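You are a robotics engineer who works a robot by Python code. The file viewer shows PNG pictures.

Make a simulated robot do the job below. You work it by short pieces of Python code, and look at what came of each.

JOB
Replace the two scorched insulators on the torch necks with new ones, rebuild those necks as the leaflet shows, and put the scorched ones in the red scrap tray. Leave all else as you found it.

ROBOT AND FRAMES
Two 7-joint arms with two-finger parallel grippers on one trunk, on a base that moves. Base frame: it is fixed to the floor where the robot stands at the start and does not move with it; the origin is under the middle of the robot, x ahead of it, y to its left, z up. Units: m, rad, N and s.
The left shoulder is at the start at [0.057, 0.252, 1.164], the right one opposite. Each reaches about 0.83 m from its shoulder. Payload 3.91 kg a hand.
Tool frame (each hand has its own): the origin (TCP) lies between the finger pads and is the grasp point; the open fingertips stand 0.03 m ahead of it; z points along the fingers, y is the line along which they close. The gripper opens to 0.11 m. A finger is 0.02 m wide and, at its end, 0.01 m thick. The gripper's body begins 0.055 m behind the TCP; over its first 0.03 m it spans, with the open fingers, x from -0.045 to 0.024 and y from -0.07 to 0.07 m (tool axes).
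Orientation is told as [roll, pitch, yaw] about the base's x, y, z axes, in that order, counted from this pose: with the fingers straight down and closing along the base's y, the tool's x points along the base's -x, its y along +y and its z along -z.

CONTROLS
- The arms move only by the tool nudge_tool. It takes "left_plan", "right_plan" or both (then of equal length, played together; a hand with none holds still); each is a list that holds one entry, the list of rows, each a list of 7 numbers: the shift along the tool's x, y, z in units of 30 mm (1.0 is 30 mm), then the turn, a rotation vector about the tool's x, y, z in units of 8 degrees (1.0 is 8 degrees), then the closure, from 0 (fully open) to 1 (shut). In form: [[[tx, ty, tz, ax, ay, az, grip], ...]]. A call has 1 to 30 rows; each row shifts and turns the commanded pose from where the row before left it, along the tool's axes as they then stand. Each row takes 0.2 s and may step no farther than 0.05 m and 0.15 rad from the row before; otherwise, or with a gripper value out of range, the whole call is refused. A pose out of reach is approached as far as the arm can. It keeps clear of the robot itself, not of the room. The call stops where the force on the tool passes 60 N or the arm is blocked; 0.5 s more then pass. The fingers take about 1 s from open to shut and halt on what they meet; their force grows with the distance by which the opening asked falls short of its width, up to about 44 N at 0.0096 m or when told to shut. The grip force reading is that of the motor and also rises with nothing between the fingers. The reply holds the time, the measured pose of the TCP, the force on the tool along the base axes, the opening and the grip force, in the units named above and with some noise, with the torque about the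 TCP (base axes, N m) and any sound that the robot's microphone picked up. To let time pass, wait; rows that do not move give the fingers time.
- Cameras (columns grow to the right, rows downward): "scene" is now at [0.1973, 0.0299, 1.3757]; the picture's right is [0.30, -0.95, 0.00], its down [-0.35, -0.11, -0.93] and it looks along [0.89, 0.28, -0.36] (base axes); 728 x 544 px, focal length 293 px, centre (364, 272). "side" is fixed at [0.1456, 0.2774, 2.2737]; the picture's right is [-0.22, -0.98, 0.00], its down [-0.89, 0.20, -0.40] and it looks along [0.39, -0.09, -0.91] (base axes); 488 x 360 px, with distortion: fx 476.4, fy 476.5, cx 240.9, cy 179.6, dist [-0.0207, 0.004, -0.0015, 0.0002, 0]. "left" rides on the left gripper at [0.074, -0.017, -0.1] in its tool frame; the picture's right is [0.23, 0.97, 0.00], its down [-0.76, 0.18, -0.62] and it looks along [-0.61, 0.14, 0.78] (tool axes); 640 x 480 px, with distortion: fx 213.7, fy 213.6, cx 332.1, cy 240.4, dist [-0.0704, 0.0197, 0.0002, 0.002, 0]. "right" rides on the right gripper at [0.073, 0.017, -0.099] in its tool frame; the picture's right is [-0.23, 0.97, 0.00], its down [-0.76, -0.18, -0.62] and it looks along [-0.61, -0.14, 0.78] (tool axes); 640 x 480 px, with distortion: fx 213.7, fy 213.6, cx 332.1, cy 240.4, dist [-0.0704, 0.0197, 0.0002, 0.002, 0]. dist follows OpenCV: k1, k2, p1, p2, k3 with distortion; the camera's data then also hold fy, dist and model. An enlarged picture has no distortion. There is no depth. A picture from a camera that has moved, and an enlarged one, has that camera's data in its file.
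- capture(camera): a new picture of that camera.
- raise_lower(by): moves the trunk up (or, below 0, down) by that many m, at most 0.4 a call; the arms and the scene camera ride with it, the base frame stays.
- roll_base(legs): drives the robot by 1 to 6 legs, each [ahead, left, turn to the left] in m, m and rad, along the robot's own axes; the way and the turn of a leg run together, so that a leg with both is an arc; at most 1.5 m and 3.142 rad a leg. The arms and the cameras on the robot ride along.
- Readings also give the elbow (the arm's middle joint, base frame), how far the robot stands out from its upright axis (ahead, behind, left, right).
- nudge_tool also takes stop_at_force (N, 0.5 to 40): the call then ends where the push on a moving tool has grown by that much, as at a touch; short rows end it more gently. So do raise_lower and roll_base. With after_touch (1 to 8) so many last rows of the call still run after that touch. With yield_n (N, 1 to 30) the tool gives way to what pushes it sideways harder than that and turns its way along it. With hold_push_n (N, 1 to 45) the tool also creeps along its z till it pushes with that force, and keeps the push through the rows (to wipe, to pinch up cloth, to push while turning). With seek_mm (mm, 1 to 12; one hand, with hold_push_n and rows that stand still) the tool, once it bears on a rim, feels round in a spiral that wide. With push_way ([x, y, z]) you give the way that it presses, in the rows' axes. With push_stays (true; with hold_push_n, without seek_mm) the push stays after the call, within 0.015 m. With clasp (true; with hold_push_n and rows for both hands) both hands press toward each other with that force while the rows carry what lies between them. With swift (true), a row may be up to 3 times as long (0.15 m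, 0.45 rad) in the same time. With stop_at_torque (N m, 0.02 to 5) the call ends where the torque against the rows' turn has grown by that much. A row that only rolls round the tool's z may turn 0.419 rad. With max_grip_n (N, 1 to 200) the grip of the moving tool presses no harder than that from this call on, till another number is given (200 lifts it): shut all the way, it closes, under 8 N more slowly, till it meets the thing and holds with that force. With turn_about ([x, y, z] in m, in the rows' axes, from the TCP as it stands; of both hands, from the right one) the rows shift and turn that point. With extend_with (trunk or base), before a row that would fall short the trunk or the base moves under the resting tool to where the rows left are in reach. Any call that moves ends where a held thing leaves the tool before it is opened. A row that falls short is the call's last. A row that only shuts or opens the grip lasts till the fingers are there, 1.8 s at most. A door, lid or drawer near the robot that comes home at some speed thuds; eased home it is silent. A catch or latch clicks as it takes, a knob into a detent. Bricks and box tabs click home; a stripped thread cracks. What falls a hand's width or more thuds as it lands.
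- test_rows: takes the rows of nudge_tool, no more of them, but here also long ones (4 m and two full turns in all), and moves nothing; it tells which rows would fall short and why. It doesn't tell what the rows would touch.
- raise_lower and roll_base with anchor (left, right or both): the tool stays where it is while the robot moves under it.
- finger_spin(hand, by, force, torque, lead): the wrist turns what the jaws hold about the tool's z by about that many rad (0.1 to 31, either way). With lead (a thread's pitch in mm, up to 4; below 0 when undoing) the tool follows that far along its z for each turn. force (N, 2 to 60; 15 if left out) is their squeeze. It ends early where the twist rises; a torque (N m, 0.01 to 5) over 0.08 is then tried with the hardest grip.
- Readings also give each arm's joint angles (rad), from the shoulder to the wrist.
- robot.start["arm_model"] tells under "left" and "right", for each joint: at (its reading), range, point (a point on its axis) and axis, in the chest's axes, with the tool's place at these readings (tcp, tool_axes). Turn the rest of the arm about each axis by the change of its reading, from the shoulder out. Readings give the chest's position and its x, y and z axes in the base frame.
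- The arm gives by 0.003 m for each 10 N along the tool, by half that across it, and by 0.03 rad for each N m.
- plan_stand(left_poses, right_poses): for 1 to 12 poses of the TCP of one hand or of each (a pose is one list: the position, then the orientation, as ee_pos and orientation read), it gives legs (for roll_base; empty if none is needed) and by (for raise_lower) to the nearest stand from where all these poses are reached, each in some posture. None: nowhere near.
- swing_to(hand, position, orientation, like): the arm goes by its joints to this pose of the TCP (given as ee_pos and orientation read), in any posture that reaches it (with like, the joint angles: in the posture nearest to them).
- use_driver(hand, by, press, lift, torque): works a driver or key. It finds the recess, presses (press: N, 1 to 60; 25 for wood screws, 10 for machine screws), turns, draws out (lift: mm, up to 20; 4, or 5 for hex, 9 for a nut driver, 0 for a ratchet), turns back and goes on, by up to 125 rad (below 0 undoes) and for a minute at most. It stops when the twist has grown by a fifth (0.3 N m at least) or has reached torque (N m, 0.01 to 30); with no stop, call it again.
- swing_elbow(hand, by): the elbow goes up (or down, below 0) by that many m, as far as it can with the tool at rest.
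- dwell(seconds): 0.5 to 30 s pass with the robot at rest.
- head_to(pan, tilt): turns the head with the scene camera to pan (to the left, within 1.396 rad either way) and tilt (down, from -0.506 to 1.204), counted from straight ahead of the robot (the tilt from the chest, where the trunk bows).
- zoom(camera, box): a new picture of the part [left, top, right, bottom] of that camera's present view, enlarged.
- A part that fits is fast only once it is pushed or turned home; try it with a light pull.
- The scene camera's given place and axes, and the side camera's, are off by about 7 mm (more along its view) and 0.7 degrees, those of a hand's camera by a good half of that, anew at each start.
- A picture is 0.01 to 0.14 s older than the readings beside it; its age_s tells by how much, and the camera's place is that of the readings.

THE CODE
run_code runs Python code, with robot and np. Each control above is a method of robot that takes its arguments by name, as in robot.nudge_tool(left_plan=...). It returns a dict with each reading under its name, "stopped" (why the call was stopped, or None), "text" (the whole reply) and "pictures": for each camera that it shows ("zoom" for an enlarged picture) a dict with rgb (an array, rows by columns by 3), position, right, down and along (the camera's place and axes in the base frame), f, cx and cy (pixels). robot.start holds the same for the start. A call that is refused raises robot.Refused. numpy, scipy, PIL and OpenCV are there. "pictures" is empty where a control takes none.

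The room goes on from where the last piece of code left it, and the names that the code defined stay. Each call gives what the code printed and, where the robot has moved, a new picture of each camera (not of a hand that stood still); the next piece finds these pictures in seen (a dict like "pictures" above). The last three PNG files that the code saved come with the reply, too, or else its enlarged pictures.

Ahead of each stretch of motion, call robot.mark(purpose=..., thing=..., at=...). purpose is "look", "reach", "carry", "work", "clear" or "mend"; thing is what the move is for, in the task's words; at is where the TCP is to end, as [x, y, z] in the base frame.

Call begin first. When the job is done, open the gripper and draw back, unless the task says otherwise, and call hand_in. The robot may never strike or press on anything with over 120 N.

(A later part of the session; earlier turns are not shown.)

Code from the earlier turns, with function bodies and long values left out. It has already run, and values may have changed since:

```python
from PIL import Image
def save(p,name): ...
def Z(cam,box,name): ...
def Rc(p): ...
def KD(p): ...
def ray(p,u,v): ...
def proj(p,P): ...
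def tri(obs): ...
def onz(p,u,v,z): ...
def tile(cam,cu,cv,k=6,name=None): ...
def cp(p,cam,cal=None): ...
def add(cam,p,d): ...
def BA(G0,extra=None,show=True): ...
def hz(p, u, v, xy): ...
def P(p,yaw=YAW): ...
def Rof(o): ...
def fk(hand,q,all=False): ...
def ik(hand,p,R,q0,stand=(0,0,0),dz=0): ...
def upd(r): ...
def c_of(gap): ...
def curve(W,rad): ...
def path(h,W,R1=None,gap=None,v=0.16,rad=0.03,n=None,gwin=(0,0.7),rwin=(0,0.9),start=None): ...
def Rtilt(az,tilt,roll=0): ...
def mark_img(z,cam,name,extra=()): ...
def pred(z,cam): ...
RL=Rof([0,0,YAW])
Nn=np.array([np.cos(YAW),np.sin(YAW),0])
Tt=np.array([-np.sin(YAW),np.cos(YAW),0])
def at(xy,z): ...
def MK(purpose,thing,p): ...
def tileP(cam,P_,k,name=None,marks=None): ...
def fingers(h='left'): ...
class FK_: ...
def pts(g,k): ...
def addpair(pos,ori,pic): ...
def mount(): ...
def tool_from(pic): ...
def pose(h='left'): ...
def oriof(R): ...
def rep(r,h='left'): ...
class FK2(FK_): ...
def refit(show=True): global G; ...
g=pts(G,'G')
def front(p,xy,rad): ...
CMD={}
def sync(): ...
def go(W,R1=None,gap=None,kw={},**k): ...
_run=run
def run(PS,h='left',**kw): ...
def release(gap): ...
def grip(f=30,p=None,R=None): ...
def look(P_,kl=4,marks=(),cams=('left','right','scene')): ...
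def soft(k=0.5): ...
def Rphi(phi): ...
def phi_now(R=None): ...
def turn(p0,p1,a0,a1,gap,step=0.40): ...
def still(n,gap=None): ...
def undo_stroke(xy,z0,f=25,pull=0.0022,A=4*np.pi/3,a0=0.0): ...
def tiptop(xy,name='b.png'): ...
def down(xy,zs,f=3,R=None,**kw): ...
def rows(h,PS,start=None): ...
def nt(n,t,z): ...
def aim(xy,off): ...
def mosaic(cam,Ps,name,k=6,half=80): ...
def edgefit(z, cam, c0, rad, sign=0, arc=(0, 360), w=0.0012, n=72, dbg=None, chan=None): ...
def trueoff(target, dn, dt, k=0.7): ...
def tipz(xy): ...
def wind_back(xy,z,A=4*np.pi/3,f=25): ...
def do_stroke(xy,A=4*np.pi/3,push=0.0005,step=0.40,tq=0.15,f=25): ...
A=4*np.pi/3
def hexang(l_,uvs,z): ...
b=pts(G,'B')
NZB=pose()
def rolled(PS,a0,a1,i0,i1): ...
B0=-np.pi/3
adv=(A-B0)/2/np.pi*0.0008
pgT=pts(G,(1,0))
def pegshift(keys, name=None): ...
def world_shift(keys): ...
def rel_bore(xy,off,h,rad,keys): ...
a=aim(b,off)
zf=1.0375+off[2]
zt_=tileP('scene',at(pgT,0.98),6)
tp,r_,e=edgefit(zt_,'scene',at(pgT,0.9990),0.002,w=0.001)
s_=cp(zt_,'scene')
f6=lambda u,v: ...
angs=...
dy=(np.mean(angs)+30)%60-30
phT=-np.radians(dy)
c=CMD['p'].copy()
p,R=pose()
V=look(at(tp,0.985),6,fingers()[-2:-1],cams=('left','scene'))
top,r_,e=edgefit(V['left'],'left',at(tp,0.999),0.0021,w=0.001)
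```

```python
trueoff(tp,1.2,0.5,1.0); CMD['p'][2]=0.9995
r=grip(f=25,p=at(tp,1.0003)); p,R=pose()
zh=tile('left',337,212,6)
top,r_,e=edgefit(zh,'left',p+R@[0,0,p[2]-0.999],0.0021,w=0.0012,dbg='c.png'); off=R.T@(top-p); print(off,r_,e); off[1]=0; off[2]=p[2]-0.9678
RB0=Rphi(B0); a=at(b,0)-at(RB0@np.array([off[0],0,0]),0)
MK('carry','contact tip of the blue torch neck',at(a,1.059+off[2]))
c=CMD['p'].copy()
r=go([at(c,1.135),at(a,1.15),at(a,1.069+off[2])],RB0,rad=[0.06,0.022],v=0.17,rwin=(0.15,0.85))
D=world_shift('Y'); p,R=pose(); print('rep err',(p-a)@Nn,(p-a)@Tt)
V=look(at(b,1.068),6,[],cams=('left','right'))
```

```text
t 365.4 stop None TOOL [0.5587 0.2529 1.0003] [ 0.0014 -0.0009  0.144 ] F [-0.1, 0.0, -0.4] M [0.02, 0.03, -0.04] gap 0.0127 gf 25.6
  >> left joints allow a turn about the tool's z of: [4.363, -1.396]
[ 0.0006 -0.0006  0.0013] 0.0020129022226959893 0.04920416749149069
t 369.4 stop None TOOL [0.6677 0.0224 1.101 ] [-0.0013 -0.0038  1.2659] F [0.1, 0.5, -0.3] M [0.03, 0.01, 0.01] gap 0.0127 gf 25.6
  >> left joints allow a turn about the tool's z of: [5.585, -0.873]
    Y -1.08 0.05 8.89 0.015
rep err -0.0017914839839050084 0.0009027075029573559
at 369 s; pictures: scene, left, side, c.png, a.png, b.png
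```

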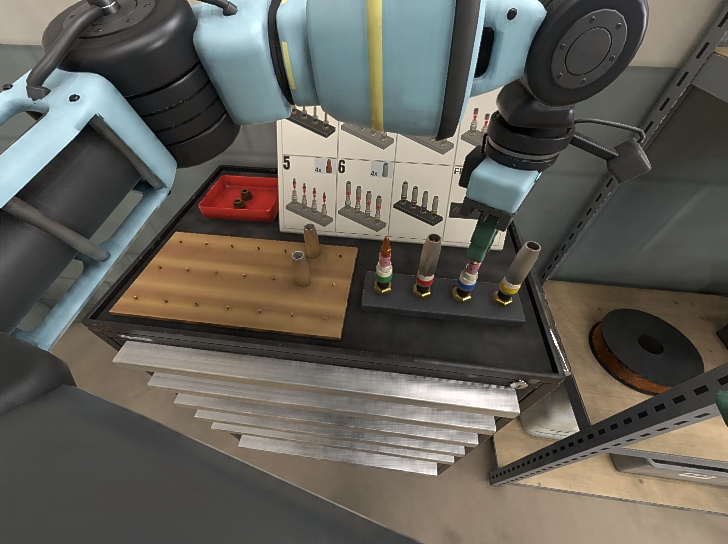

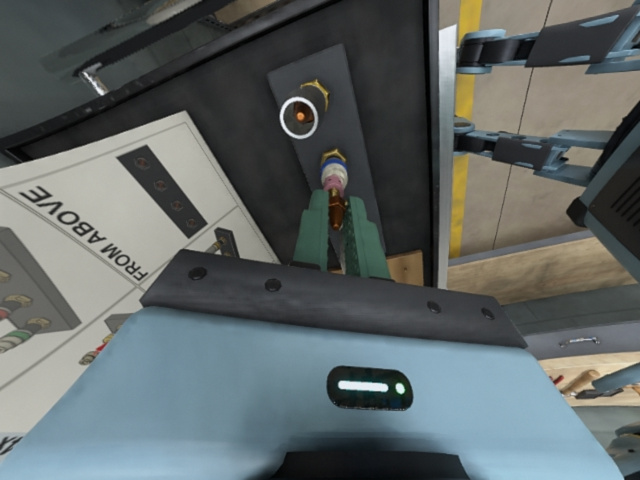

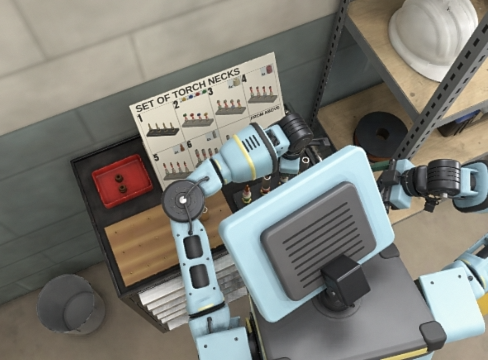

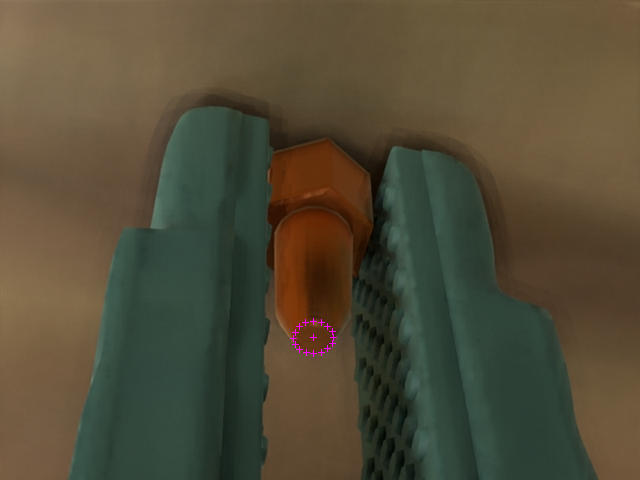

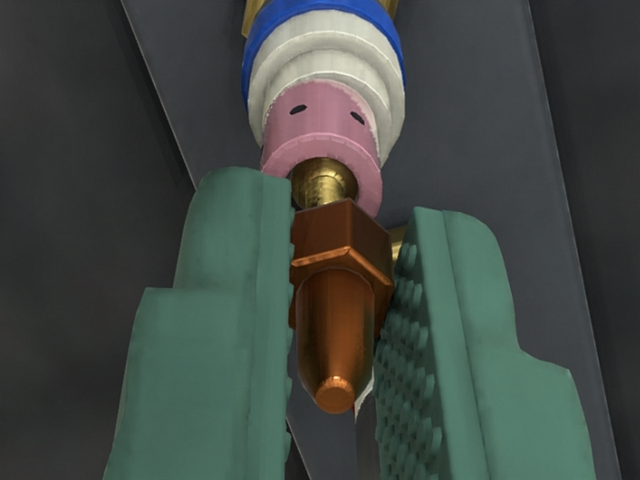

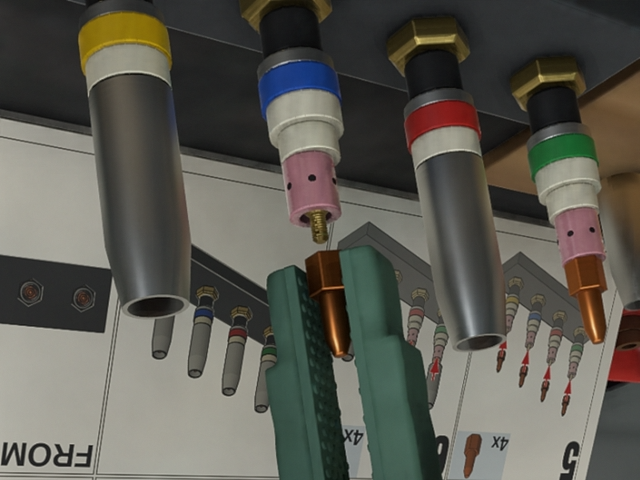

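```python
trueoff(a,-0.75,0.75,0.9)
zs0=1.0585+off[2]
r=down(a,[zs0+d for d in (0.009,0.0075,0.006,0.0045,0.003,0.0015,0,-0.0015,-0.003,-0.0045)],f=4,R=RB0); p,R=pose(); print('bottom',p[2]-off[2])
MK('work','contact tip of the blue torch neck',at(a,zs0))
if p[2]-off[2]>1.0612:
    r=_run(still(2),hold_push_n=5,seek_mm=2); p,R=pose(); print('bottom',p[2]-off[2])
V=look(at(b,1.068),6,[],cams=('left','right'))
```

```text
t 371.3 stop stopped in row 7 (left hand): the force on the tool changed by as much as was asked; the commanded pose now lies on the row's line, as far along as the tool got TOOL [0.6706 0.022  1.0953] [-0.0019 -0.0027  1.2673] F [-0.1, 0.7, 0.2] M [-0.04, 0.02, 0.02] gap 0.0127 gf 25.8
  >> left joints allow a turn about the tool's z of: [5.585, -0.873]
  >> stopped in row 7 (left hand): the force on the tool changed by as much as was asked; the commanded pose now lies on the row's line, as far along as the tool got
bottom 1.0627926955242268
t 374.6 stop stopped in row 2 (left hand): it sank and bears again, or is held from two sides; the commanded pose is now the measured one TOOL [0.6681 0.0236 1.0901] [-0.0006 -0.001   1.2684] F [-0.3, -0.7, -0.3] M [0.02, -0.03, 0.04] gap 0.0126 gf 25.4
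  >> left joints allow a turn about the tool's z of: [5.585, -0.873]
  >> the left tool went since the first touch: [-0.0009, 0.0013, -0.0056]
  >> stopped in row 2 (left hand): it sank and bears again, or is held from two sides; the commanded pose is now the measured one
bottom 1.0575881994778016
at 375 s; pictures: scene, left, side, a.png, b.png
```

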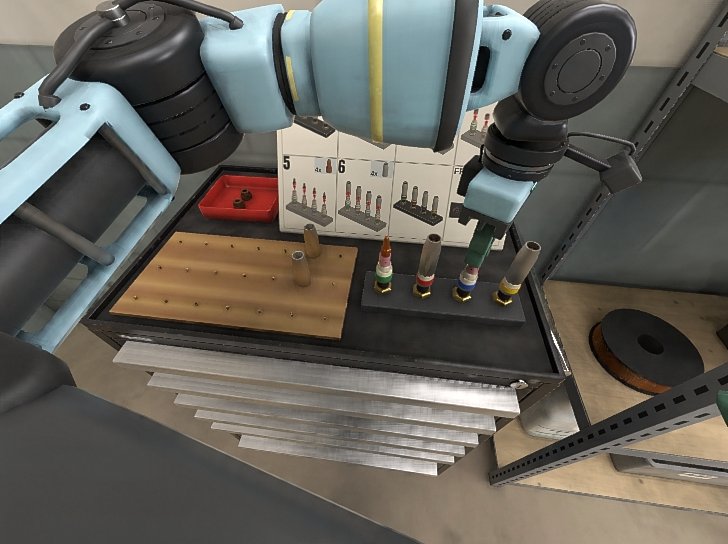

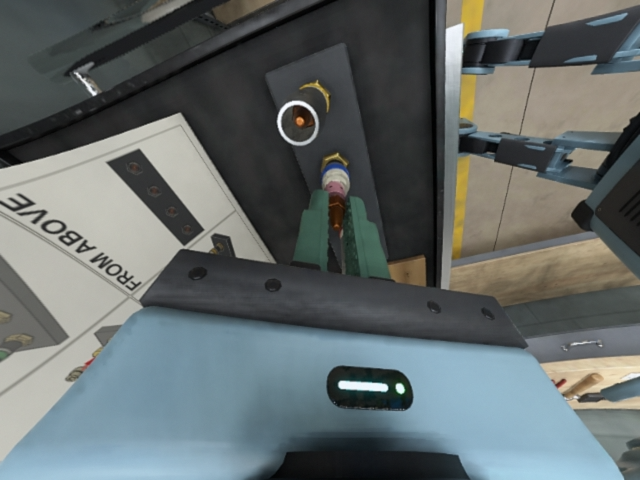

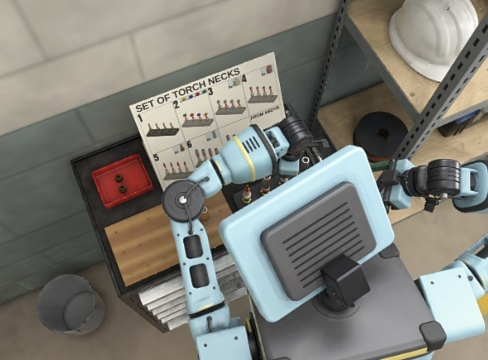

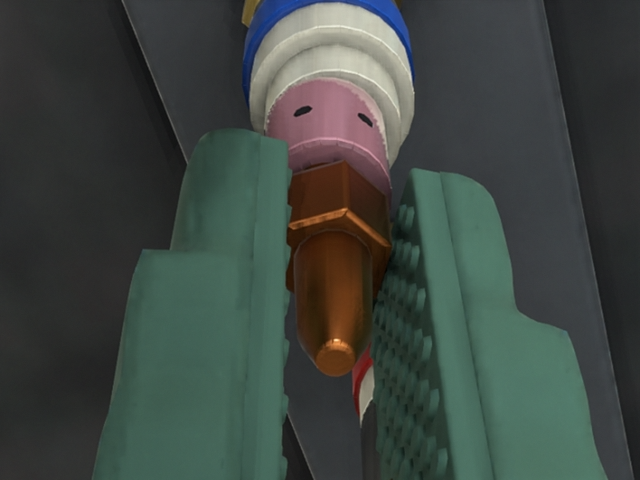

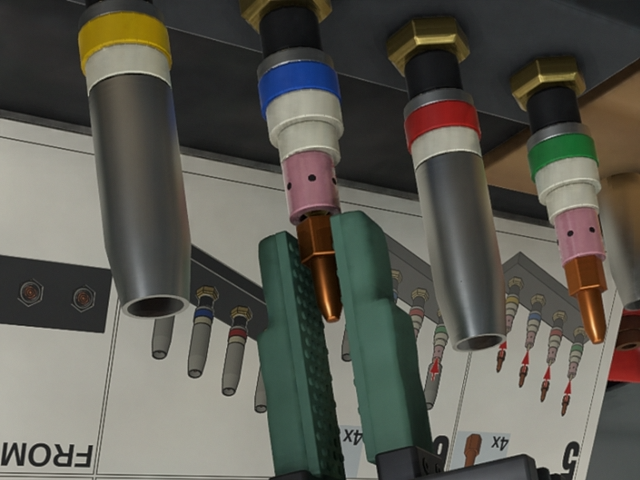

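```python
def tipv():
    z=tileP('right',at(b,1.068),6); im=np.asarray(z['rgb']).astype(float)[290:345,322:346]
    s=((im[...,0]-im[...,2])/(im[...,0]+20)>0.45).sum(1); j=np.where(s>=3)[0]; return 290+(j.max() if len(j) else -1)
zc=1.0905; CMD['p']=at(a,zc); CMD['R']=RB0; print('v',tipv())
for i in range(4):
    push=0.0012 if i==0 else 0.0004
    xy=a if i==0 else b
    r=_run(turn(at(xy,zc-push),at(b,zc-push-adv),B0,A,0.0),stop_at_torque=0.2); zc-=adv
    if r['stopped']: break
    r=_run([(CMD['p'],CMD['R'],0.0215)]+turn(CMD['p'],at(b,zc),A,B0,0.0215)+[(at(b,zc),RB0,0.0)],max_grip_n=44 if i==3 else 25); print('v',tipv())
V=look(at(b,1.068),6,[],cams=('left','right'))
```

```text
v 320
t 378.0 stop None TOOL [0.6688 0.0221 1.0889] [-0.0006 -0.0011  2.3145] F [-0.6, -3.8, 1.7] M [0.01, 0.03, 0.0] gap 0.0126 gf 25.5
  >> left joints allow a turn about the tool's z of: [0.349, -6.109]
t 383.1 stop None TOOL [0.6709 0.0227 1.0909] [ 0.0006 -0.0044  1.2695] F [-2.9, 1.3, -0.1] M [-0.01, 0.01, 0.01] gap 0.0124 gf 22.7
  >> left joints allow a turn about the tool's z of: [5.585, -0.524]
v 318
t 386.6 stop None TOOL [0.6696 0.0227 1.0892] [ 0.0005 -0.0016  2.3093] F [-3.9, 1.3, -0.1] M [0.08, 0.1, -0.01] gap 0.0124 gf 22.2
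  >> left joints allow a turn about the tool's z of: [0.349, -6.109]
t 391.3 stop None TOOL [0.6689 0.0221 1.0901] [-0.001  -0.0029  1.2715] F [-0.4, -0.7, 0.1] M [0.0, -0.01, -0.01] gap 0.0127 gf 26.0
  >> left joints allow a turn about the tool's z of: [5.585, -0.873]
v 316
t 394.7 stop None TOOL [0.6696 0.0215 1.0893] [0.0009 0.0019 2.316 ] F [-0.2, -0.3, -0.1] M [-0.01, 0.04, -0.01] gap 0.0127 gf 25.5
  >> left joints allow a turn about the tool's z of: [0.349, -6.109]
t 399.4 stop None TOOL [0.67   0.0223 1.0892] [ 0.003  -0.0009  1.2716] F [-2.4, 1.4, 0.0] M [0.02, -0.02, -0.01] gap 0.0128 gf 25.9
  >> left joints allow a turn about the tool's z of: [5.585, -0.873]
v 314
t 402.8 stop None TOOL [0.6692 0.0219 1.0889] [0.0002 0.0006 2.3159] F [0.7, -0.6, -0.3] M [-0.02, 0.02, 0.02] gap 0.0127 gf 24.6
  >> left joints allow a turn about the tool's z of: [0.349, -6.109]
t 407.1 stop None TOOL [0.6704 0.022  1.0888] [-0.0006 -0.0025  1.2729] F [0.2, -0.4, 0.3] M [0.04, 0.01, -0.01] gap 0.0121 gf 44.1
  >> left joints allow a turn about the tool's z of: [5.585, -0.873]
v 312
at 407 s; pictures: scene, side, a.png, b.png
```

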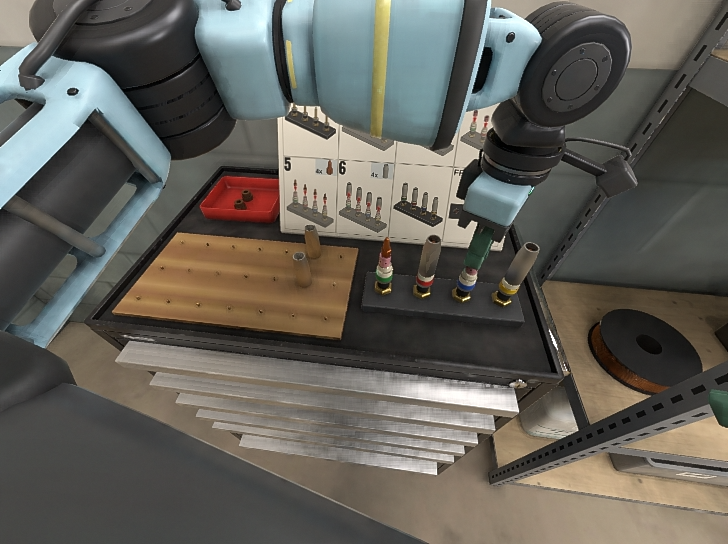

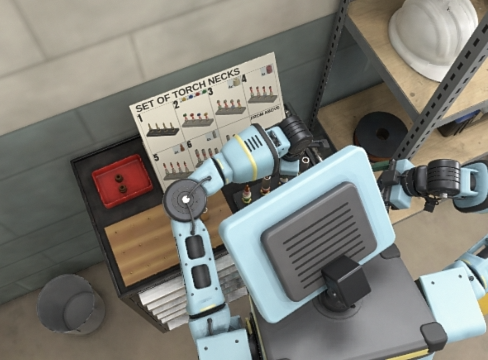

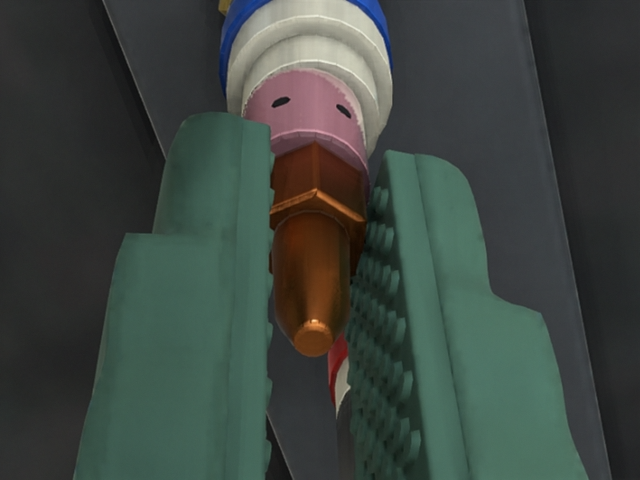

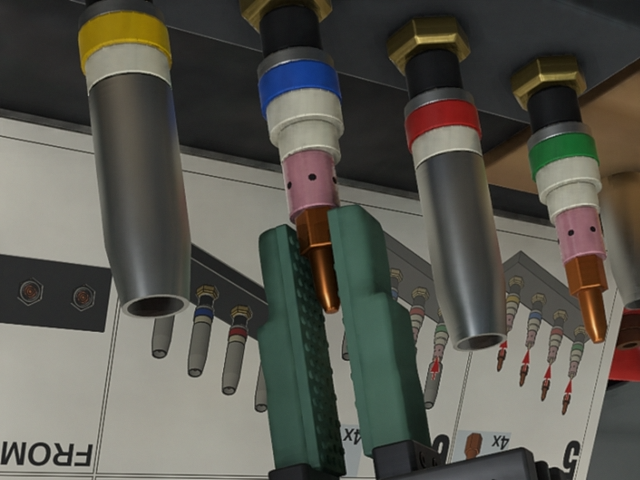

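```python
st=[0.2]+[0.38]*8+[0.3,0.24,0.19,0.15,0.13]+[0.1]*12; an=B0+np.cumsum(st); print(an[-1],len(an))
PS=[(at(b,zc-0.0004-(k-B0)/2/np.pi*0.0008),Rphi(k),0.0) for k in an]
r=_run(PS,stop_at_torque=0.19); p,R=pose(); ph=phi_now(R)%(2*np.pi); print(ph,4*(A-B0)+ph-B0)
V=look(at(b,1.06),6,[],cams=('left','scene'))
```

```text
4.402802448803397 26
t 415.8 stop stopped in row 23 (left hand): the torque grew by the amount asked; the commanded pose is now the measured one TOOL [0.669  0.0213 1.0876] [ 0.0004 -0.0007  2.5042] F [-1.0, -0.1, -0.5] M [-0.02, -0.05, -0.08] gap 0.012 gf 43.4
  >> left joints allow a turn about the tool's z of: [0.524, -5.934]
  >> stopped in row 23 (left hand): the torque grew by the amount asked; the commanded pose is now the measured one
3.9960057146023353 25.987154289730885
at 416 s; pictures: scene, left, side, a.png, b.png
```

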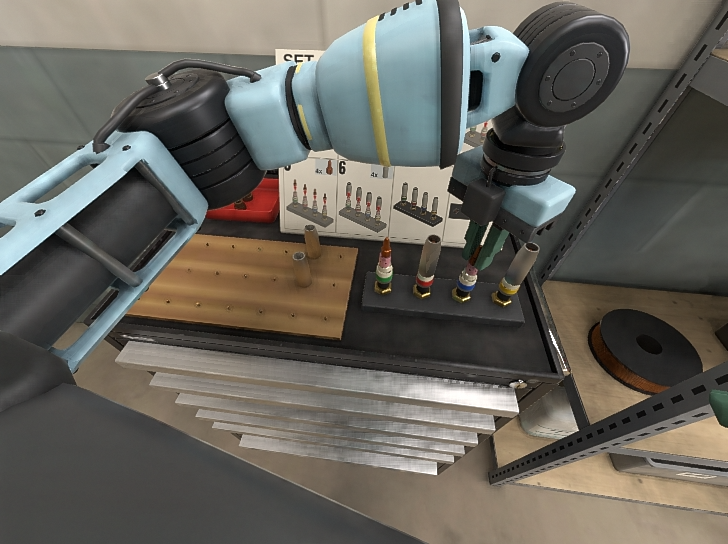

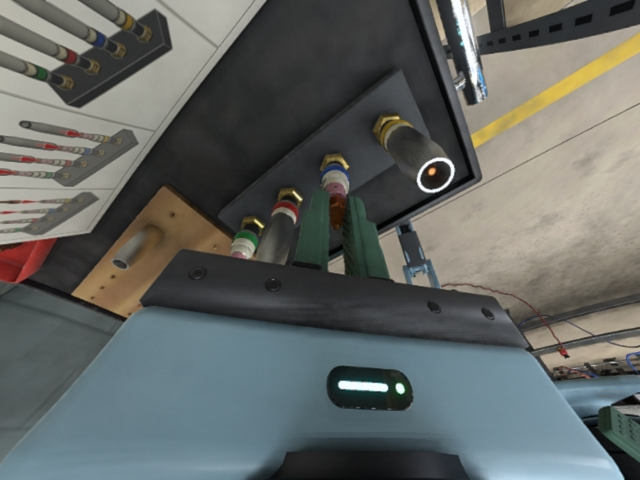

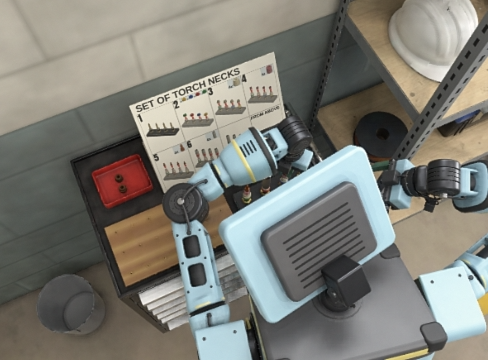

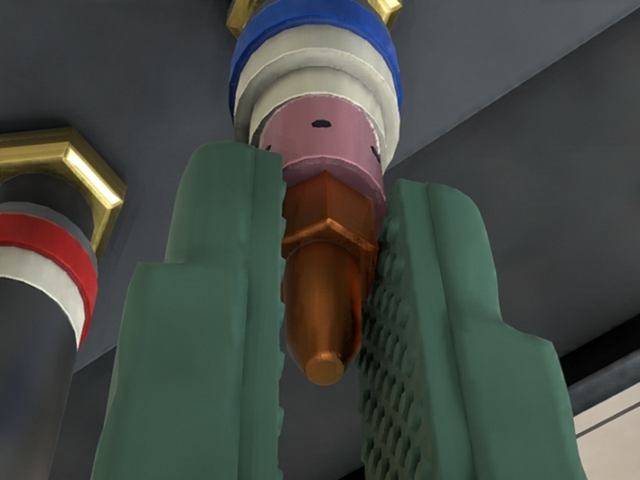

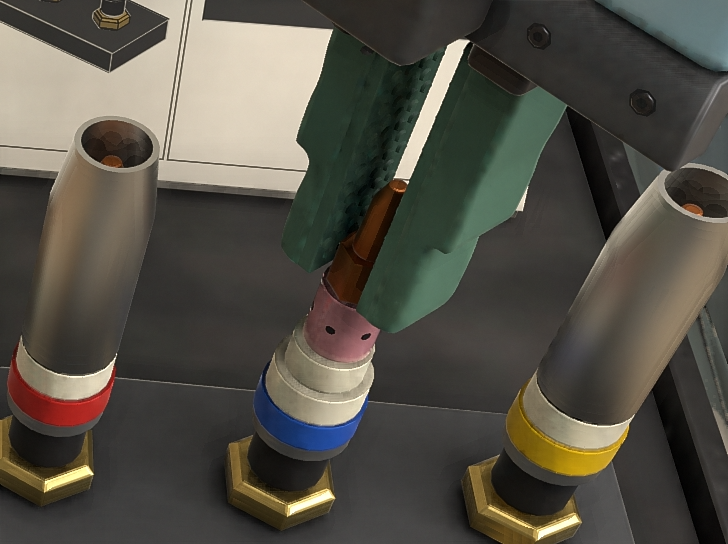

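```python
CMD['p']=at(b,1.0872); CMD['R']=Rphi(ph)
r=_run([(CMD['p'],Rphi(ph+0.045*i),0.0) for i in range(1,10)],stop_at_torque=0.28); p,R=pose(); ph2=phi_now(R)%(2*np.pi); print(ph2-ph)
V=look(at(b,1.06),6,[],cams=('left','scene'))
```

```text
t 419.5 stop None TOOL [0.6688 0.0225 1.0881] [ 0.0023 -0.0025  2.1133] F [-3.0, -0.6, 0.3] M [-0.01, -0.01, 0.24] gap 0.0121 gf 43.4
  >> left joints allow a turn about the tool's z of: [0.0, -5.934]
0.39087116521007514
at 420 s; pictures: scene, left, side, a.png, b.png
```

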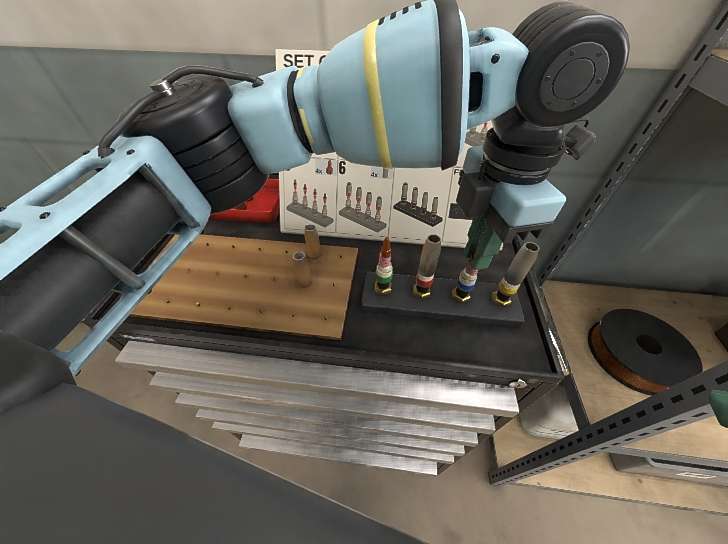

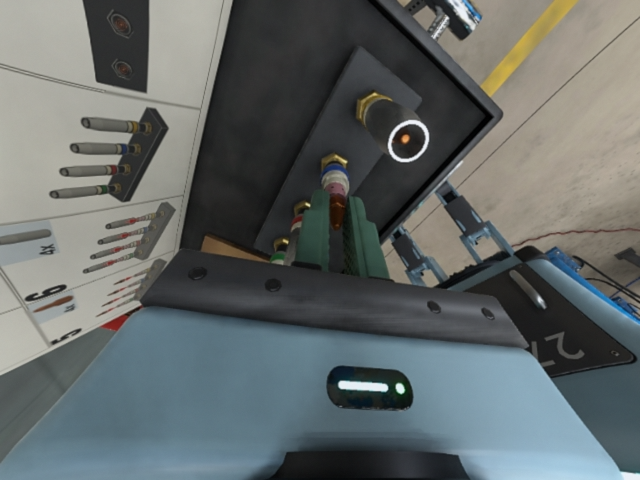

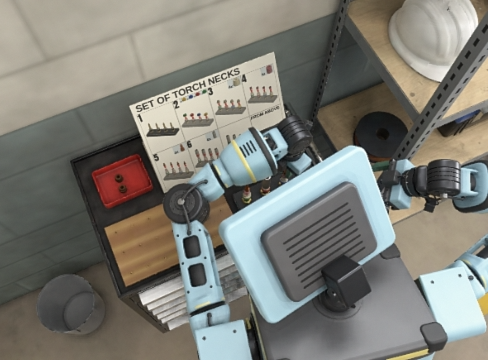

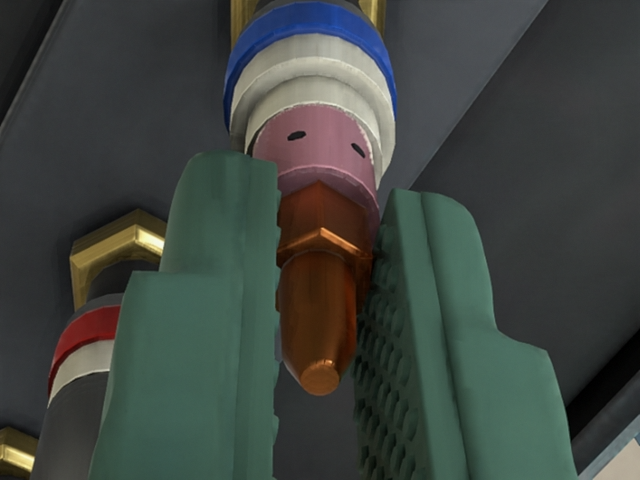

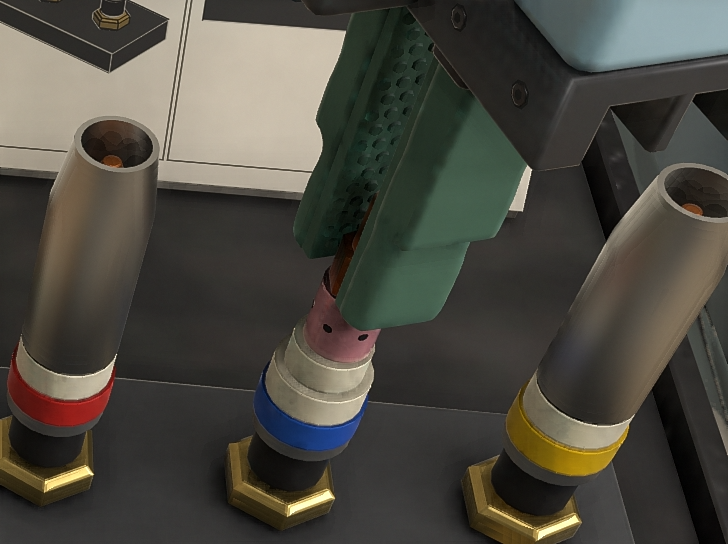

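```python
def nozzle_at(guess,name=None):
    z=tileP('scene',at(guess,1.0306),6); best=None
    for dn in (-0.0015,0,0.0015):
        for dt in (-0.0015,0,0.0015):
            c,r_,e=edgefit(z,'scene',at(guess,1.0306)+Nn*dn+Tt*dt,0.0075,w=0.0008,sign=1); s=e+abs(r_-0.0075)*300
            if best is None or s<best[0]: best=(s,c,r_,e)
    edgefit(z,'scene',best[1],0.0075,w=0.0004,sign=1,dbg=name); return best[1:]
nb,r_,e=nozzle_at(NZB[0],'c.png'); print(nb,r_,e,nb-NZB[0]); assert np.linalg.norm((nb-NZB[0])[:2])<0.004
ph=ph+0.405
MK('clear','contact tip on the blue torch neck',at(b,1.14))
r=run([(CMD['p'],CMD['R'],0.030)])
MK('reach','nozzle of the blue torch neck',at(nb,1.015))
c=CMD['p'].copy()
PS0=[(c,Rphi(ph-k),0.030) for k in (0.2,0.55,0.9,1.2)]; ph1=ph-1.2
PS=path('left',[at(c,1.15),at(nb,1.14),at(nb,1.0152)],RL,gap=0.038,gwin=(0.2,0.7),rad=[0.022,0.05],n=24,start=(c,Rphi(ph1)))
w=np.r_[np.ones(21),0.7,0.35,0]; an=ph1-np.cumsum(w)/w.sum()*ph1; print(ph1/w.sum())
r=run(PS0+[(p_,Rphi(k),g_) for (p_,_,g_),k in zip(PS,an)]); p,R=pose()
zl_=tileP('left',at(nb,1.0306),6); c,r_,e=edgefit(zl_,'left',at(nb,1.0306),0.009,sign=-1,w=0.002,dbg='a.png'); print(R.T@(c-p),r_,e)
z=tileP('scene',at(b,1.06),6,'b.png'); print('tips',tipz(b),tipz(g))
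```

```text
[0.6218 0.2657 1.0306] 0.007502201933204499 0.040689001283416515 [-0.0006 -0.0009  0.0151]
t 420.1 stop None TOOL [0.6692 0.0226 1.0883] [ 0.0019 -0.004   2.1017] F [0.0, -0.5, -0.4] M [-0.01, 0.0, 0.02] gap 0.03 gf 0.0
  >> left joints allow a turn about the tool's z of: [0.0, -5.934]
0.14517032719284964
t 426.2 stop None TOOL [0.6214 0.267  1.0178] [-0.0004  0.0032  0.2221] F [-0.7, -0.6, 0.2] M [-0.02, 0.0, 0.06] gap 0.0369 gf 0.0
  >> left joints allow a turn about the tool's z of: [4.363, -1.571]
[ 0.0001 -0.001  -0.0128] 0.009022084193581477 0.02948047450015718
tips 1.0880000000000014 1.0877000000000014
at 426 s; pictures: scene, left, side, c.png, a.png, b.png
```

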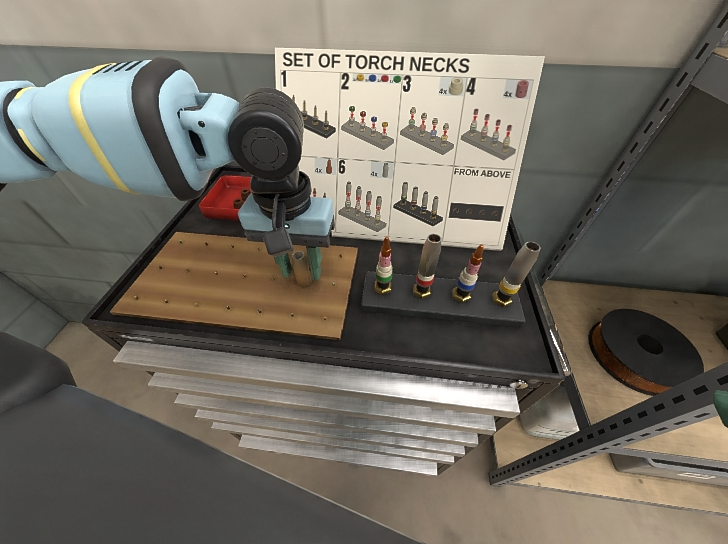

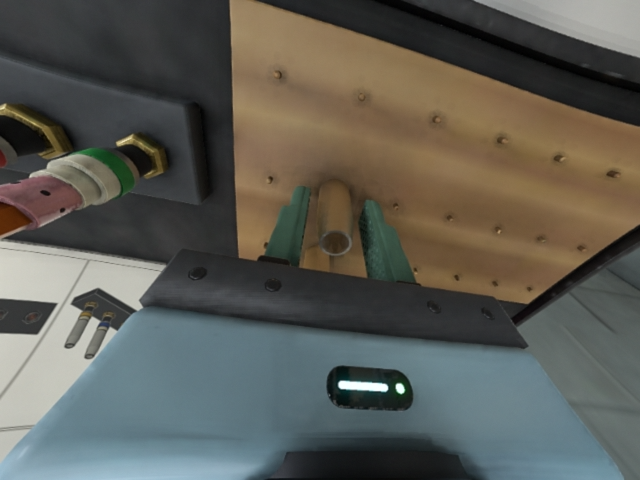

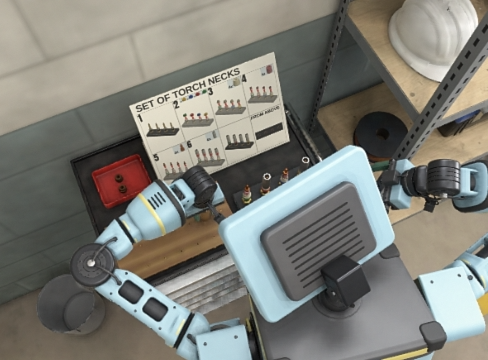

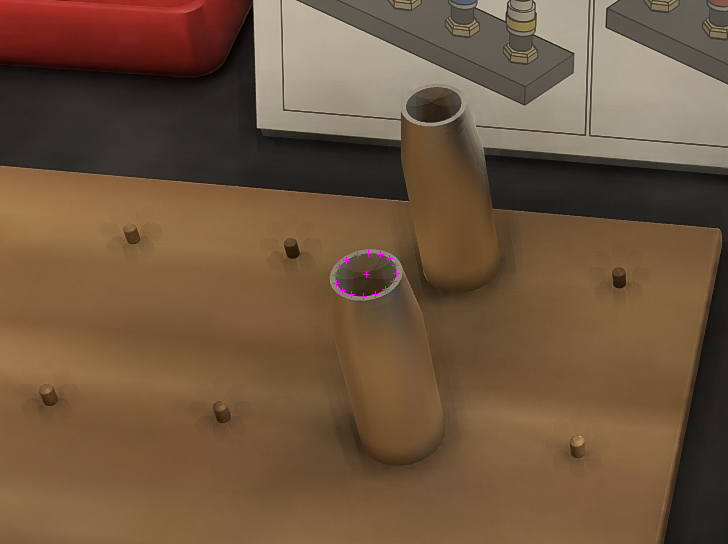

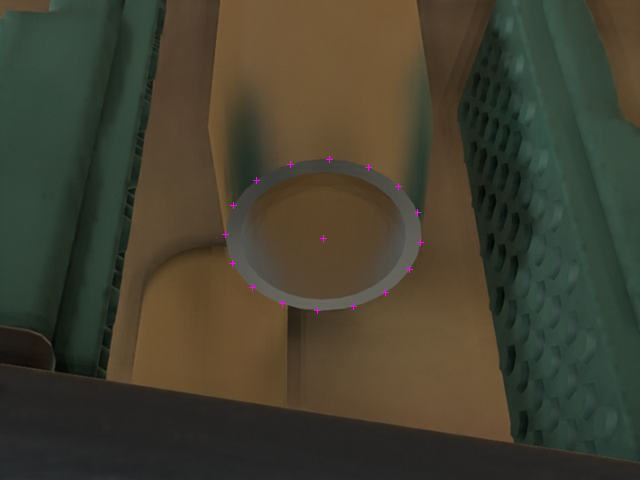

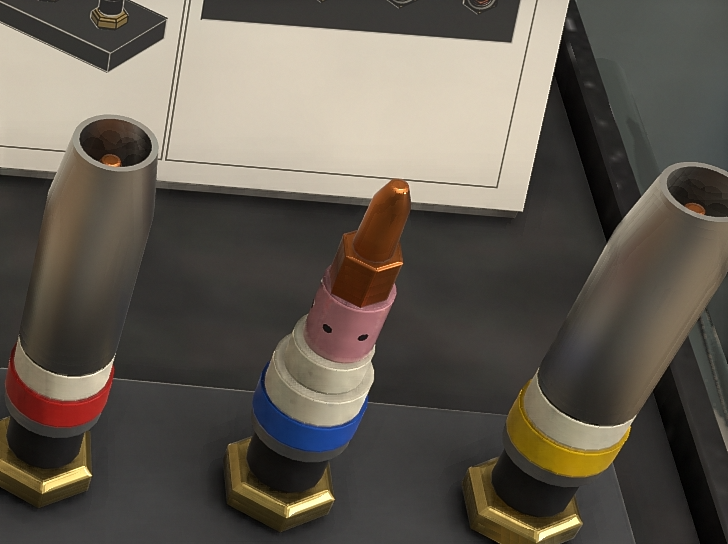

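```python
soft(0.6)
r=grip(f=44,p=at(nb,1.0152),R=RL); p,R=pose()
zl_=tileP('left',at(nb,1.0306),6); c,r_,e=edgefit(zl_,'left',at(p,1.0306),0.009,sign=-1,w=0.002); off=R.T@(c-p); print(off,r_,e); assert e<0.1; off[1]=0; off[2]=p[2]-0.9678
a=aim(b,off); zf=1.0287+off[2]
MK('carry','nozzle of the blue torch neck',at(a,zf))
c=CMD['p'].copy()
r=go([at(c,1.17),at(a,1.175),at(a,1.063+off[2])],RL,rad=[0.045,0.025],v=0.17)
def rel_noz(xy,off,keys):
    p,R=pose(); top=p+R@(off-[0,0,0.0628]); D=world_shift(keys); Dm=np.mean(D,0)
    z=tileP('left',top,6); c,r_,e=edgefit(z,'left',top,0.009,sign=-1); d=c+R[:,2]*0.0628-at(xy,0)-Dm; print('left',round(d@Nn*1000,2),round(d@Tt*1000,2),r_,e,oriof(R))
    return look(at(xy,1.06),5,[])
V=rel_noz(b,off,'RY')
```

```text
t 426.8 stop None TOOL [0.6221 0.2663 1.016 ] [ 0.0005 -0.0005  0.2168] F [0.1, -0.8, -0.9] M [0.03, 0.02, 0.0] gap 0.0228 gf 43.9
  >> left joints allow a turn about the tool's z of: [4.363, -1.571]
[-0.0001 -0.0001 -0.0146] 0.009031961752614214 0.03911844426315869
t 430.9 stop None TOOL [0.6711 0.022  1.1104] [ 0.     -0.0024  0.2164] F [-0.2, -0.3, -2.0] M [-0.01, -0.03, 0.0] gap 0.0231 gf 44.0
  >> left joints allow a turn about the tool's z of: [4.538, -1.571]
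    R 0.48 1.44 8.96 0.03
    Y 0.13 1.89 8.96 0.015
left 1.08 -1.27 0.00886397544477414 0.17631901687890394 [ 0.     -0.0024  0.2164]
at 431 s; pictures: scene, left, side, a.png, b.png, c.png
```

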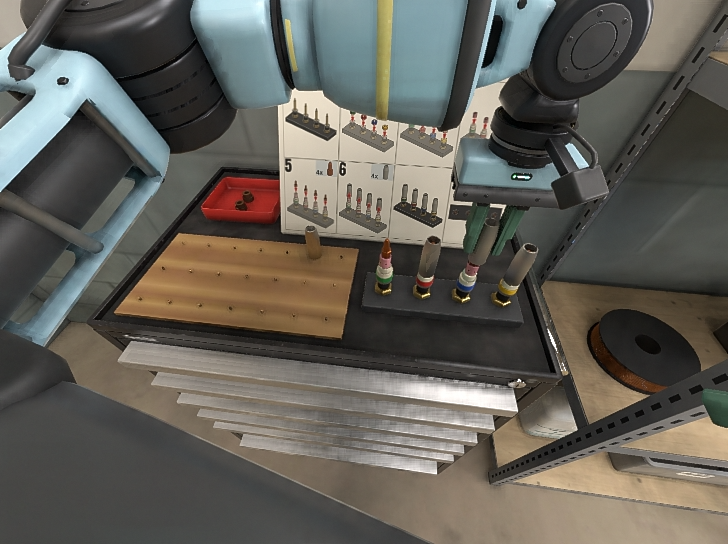

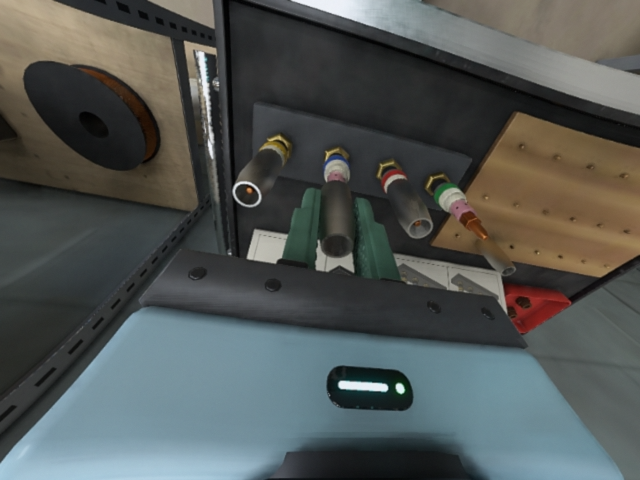

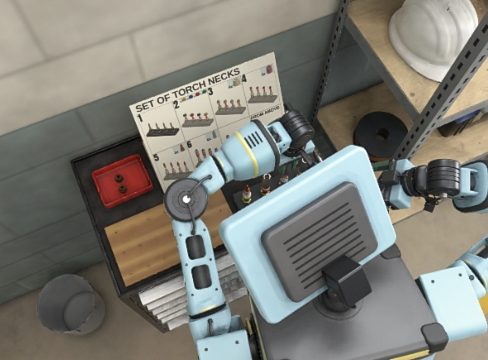

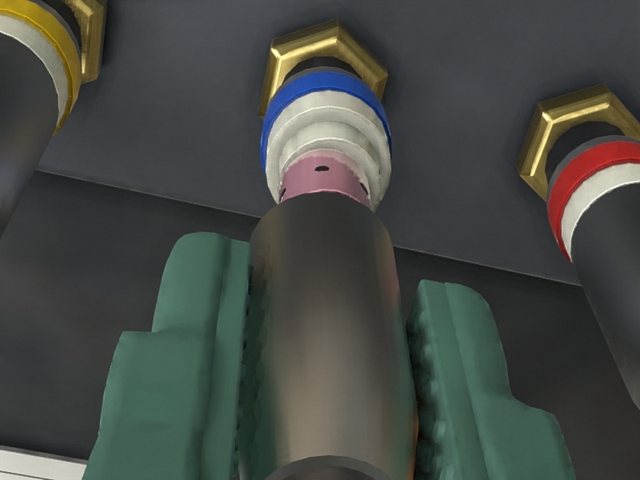

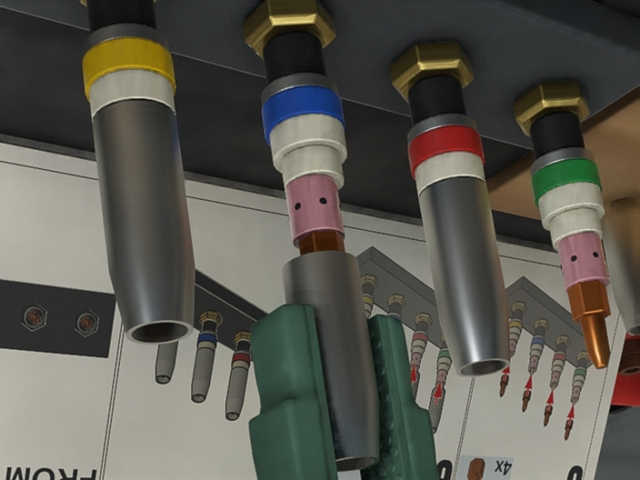

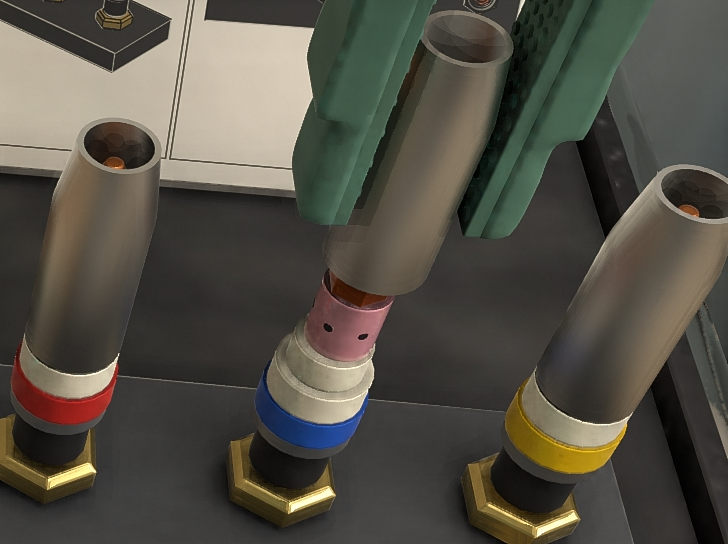

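```python
trueoff(a,0.4,-0.85,0.9)
r=down(a,[zf+d for d in (0.032,0.029,0.026,0.022,0.018,0.014,0.011,0.008,0.006,0.004,0.002,0)],f=6); p,R=pose(); print(p[2]-zf)
V=look(at(b,1.04),6,[],cams=('right','scene'))
```

```text
t 432.4 stop stopped in row 5 (left hand): the force on the tool changed by as much as was asked; the commanded pose now lies on the row's line, as far along as the tool got TOOL [0.6675 0.0212 1.1016] [-0.0013 -0.0019  0.2162] F [0.3, 0.1, 0.6] M [-0.04, -0.04, 0.0] gap 0.0231 gf 44.0
  >> left joints allow a turn about the tool's z of: [4.538, -1.571]
  >> stopped in row 5 (left hand): the force on the tool changed by as much as was asked; the commanded pose now lies on the row's line, as far along as the tool got
0.02466471144676663
at 432 s; pictures: scene, left, side, a.png, b.png
```

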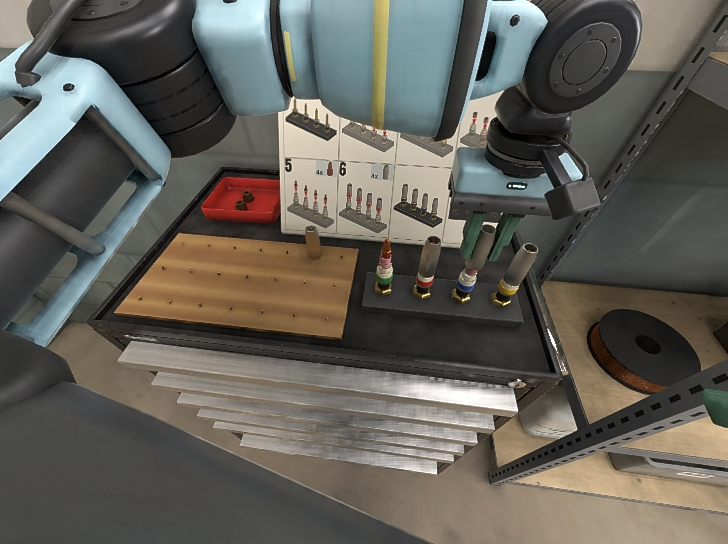

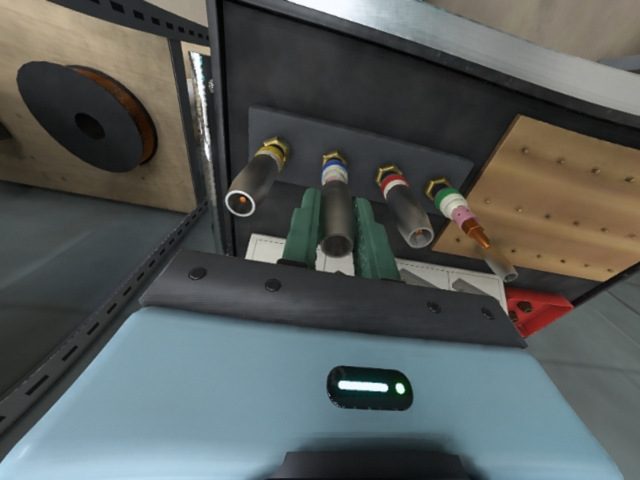

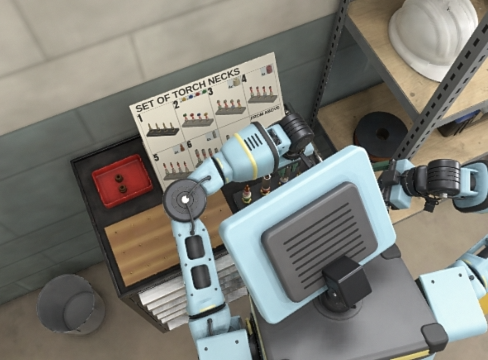

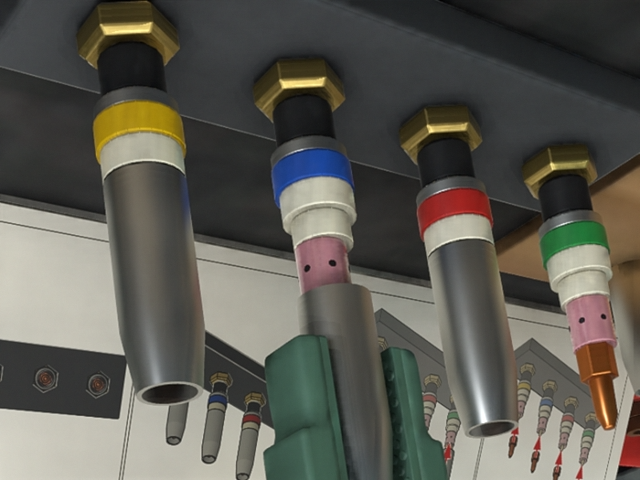

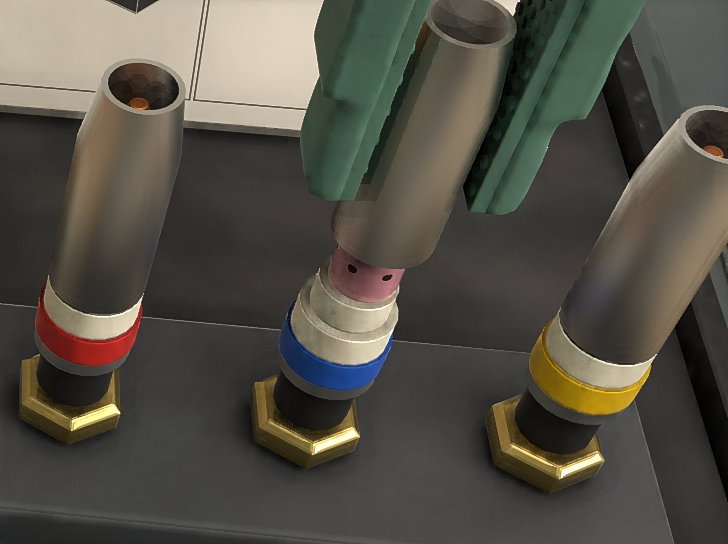

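```python
trueoff(a,-2.2,0.6,0.8)
r=down(a,[zf+d for d in (0.0258,0.0245,0.022,0.018,0.014,0.011,0.008,0.006,0.004,0.002,0)],f=6); p,R=pose(); print(p[2]-zf)
V=look(at(b,1.04),6,[],cams=('right','scene'))
```

```text
t 434.5 stop stopped in row 8 (left hand): the force on the tool changed by as much as was asked; the commanded pose now lies on the row's line, as far along as the tool got TOOL [0.6702 0.0218 1.0889] [-0.0021 -0.0015  0.217 ] F [0.4, -0.6, -2.4] M [-0.03, 0.01, -0.01] gap 0.0231 gf 44.1
  >> left joints allow a turn about the tool's z of: [4.538, -1.571]
  >> stopped in row 8 (left hand): the force on the tool changed by as much as was asked; the commanded pose now lies on the row's line, as far along as the tool got
0.012021341546039288
at 435 s; pictures: scene, left, side, a.png, b.png
```

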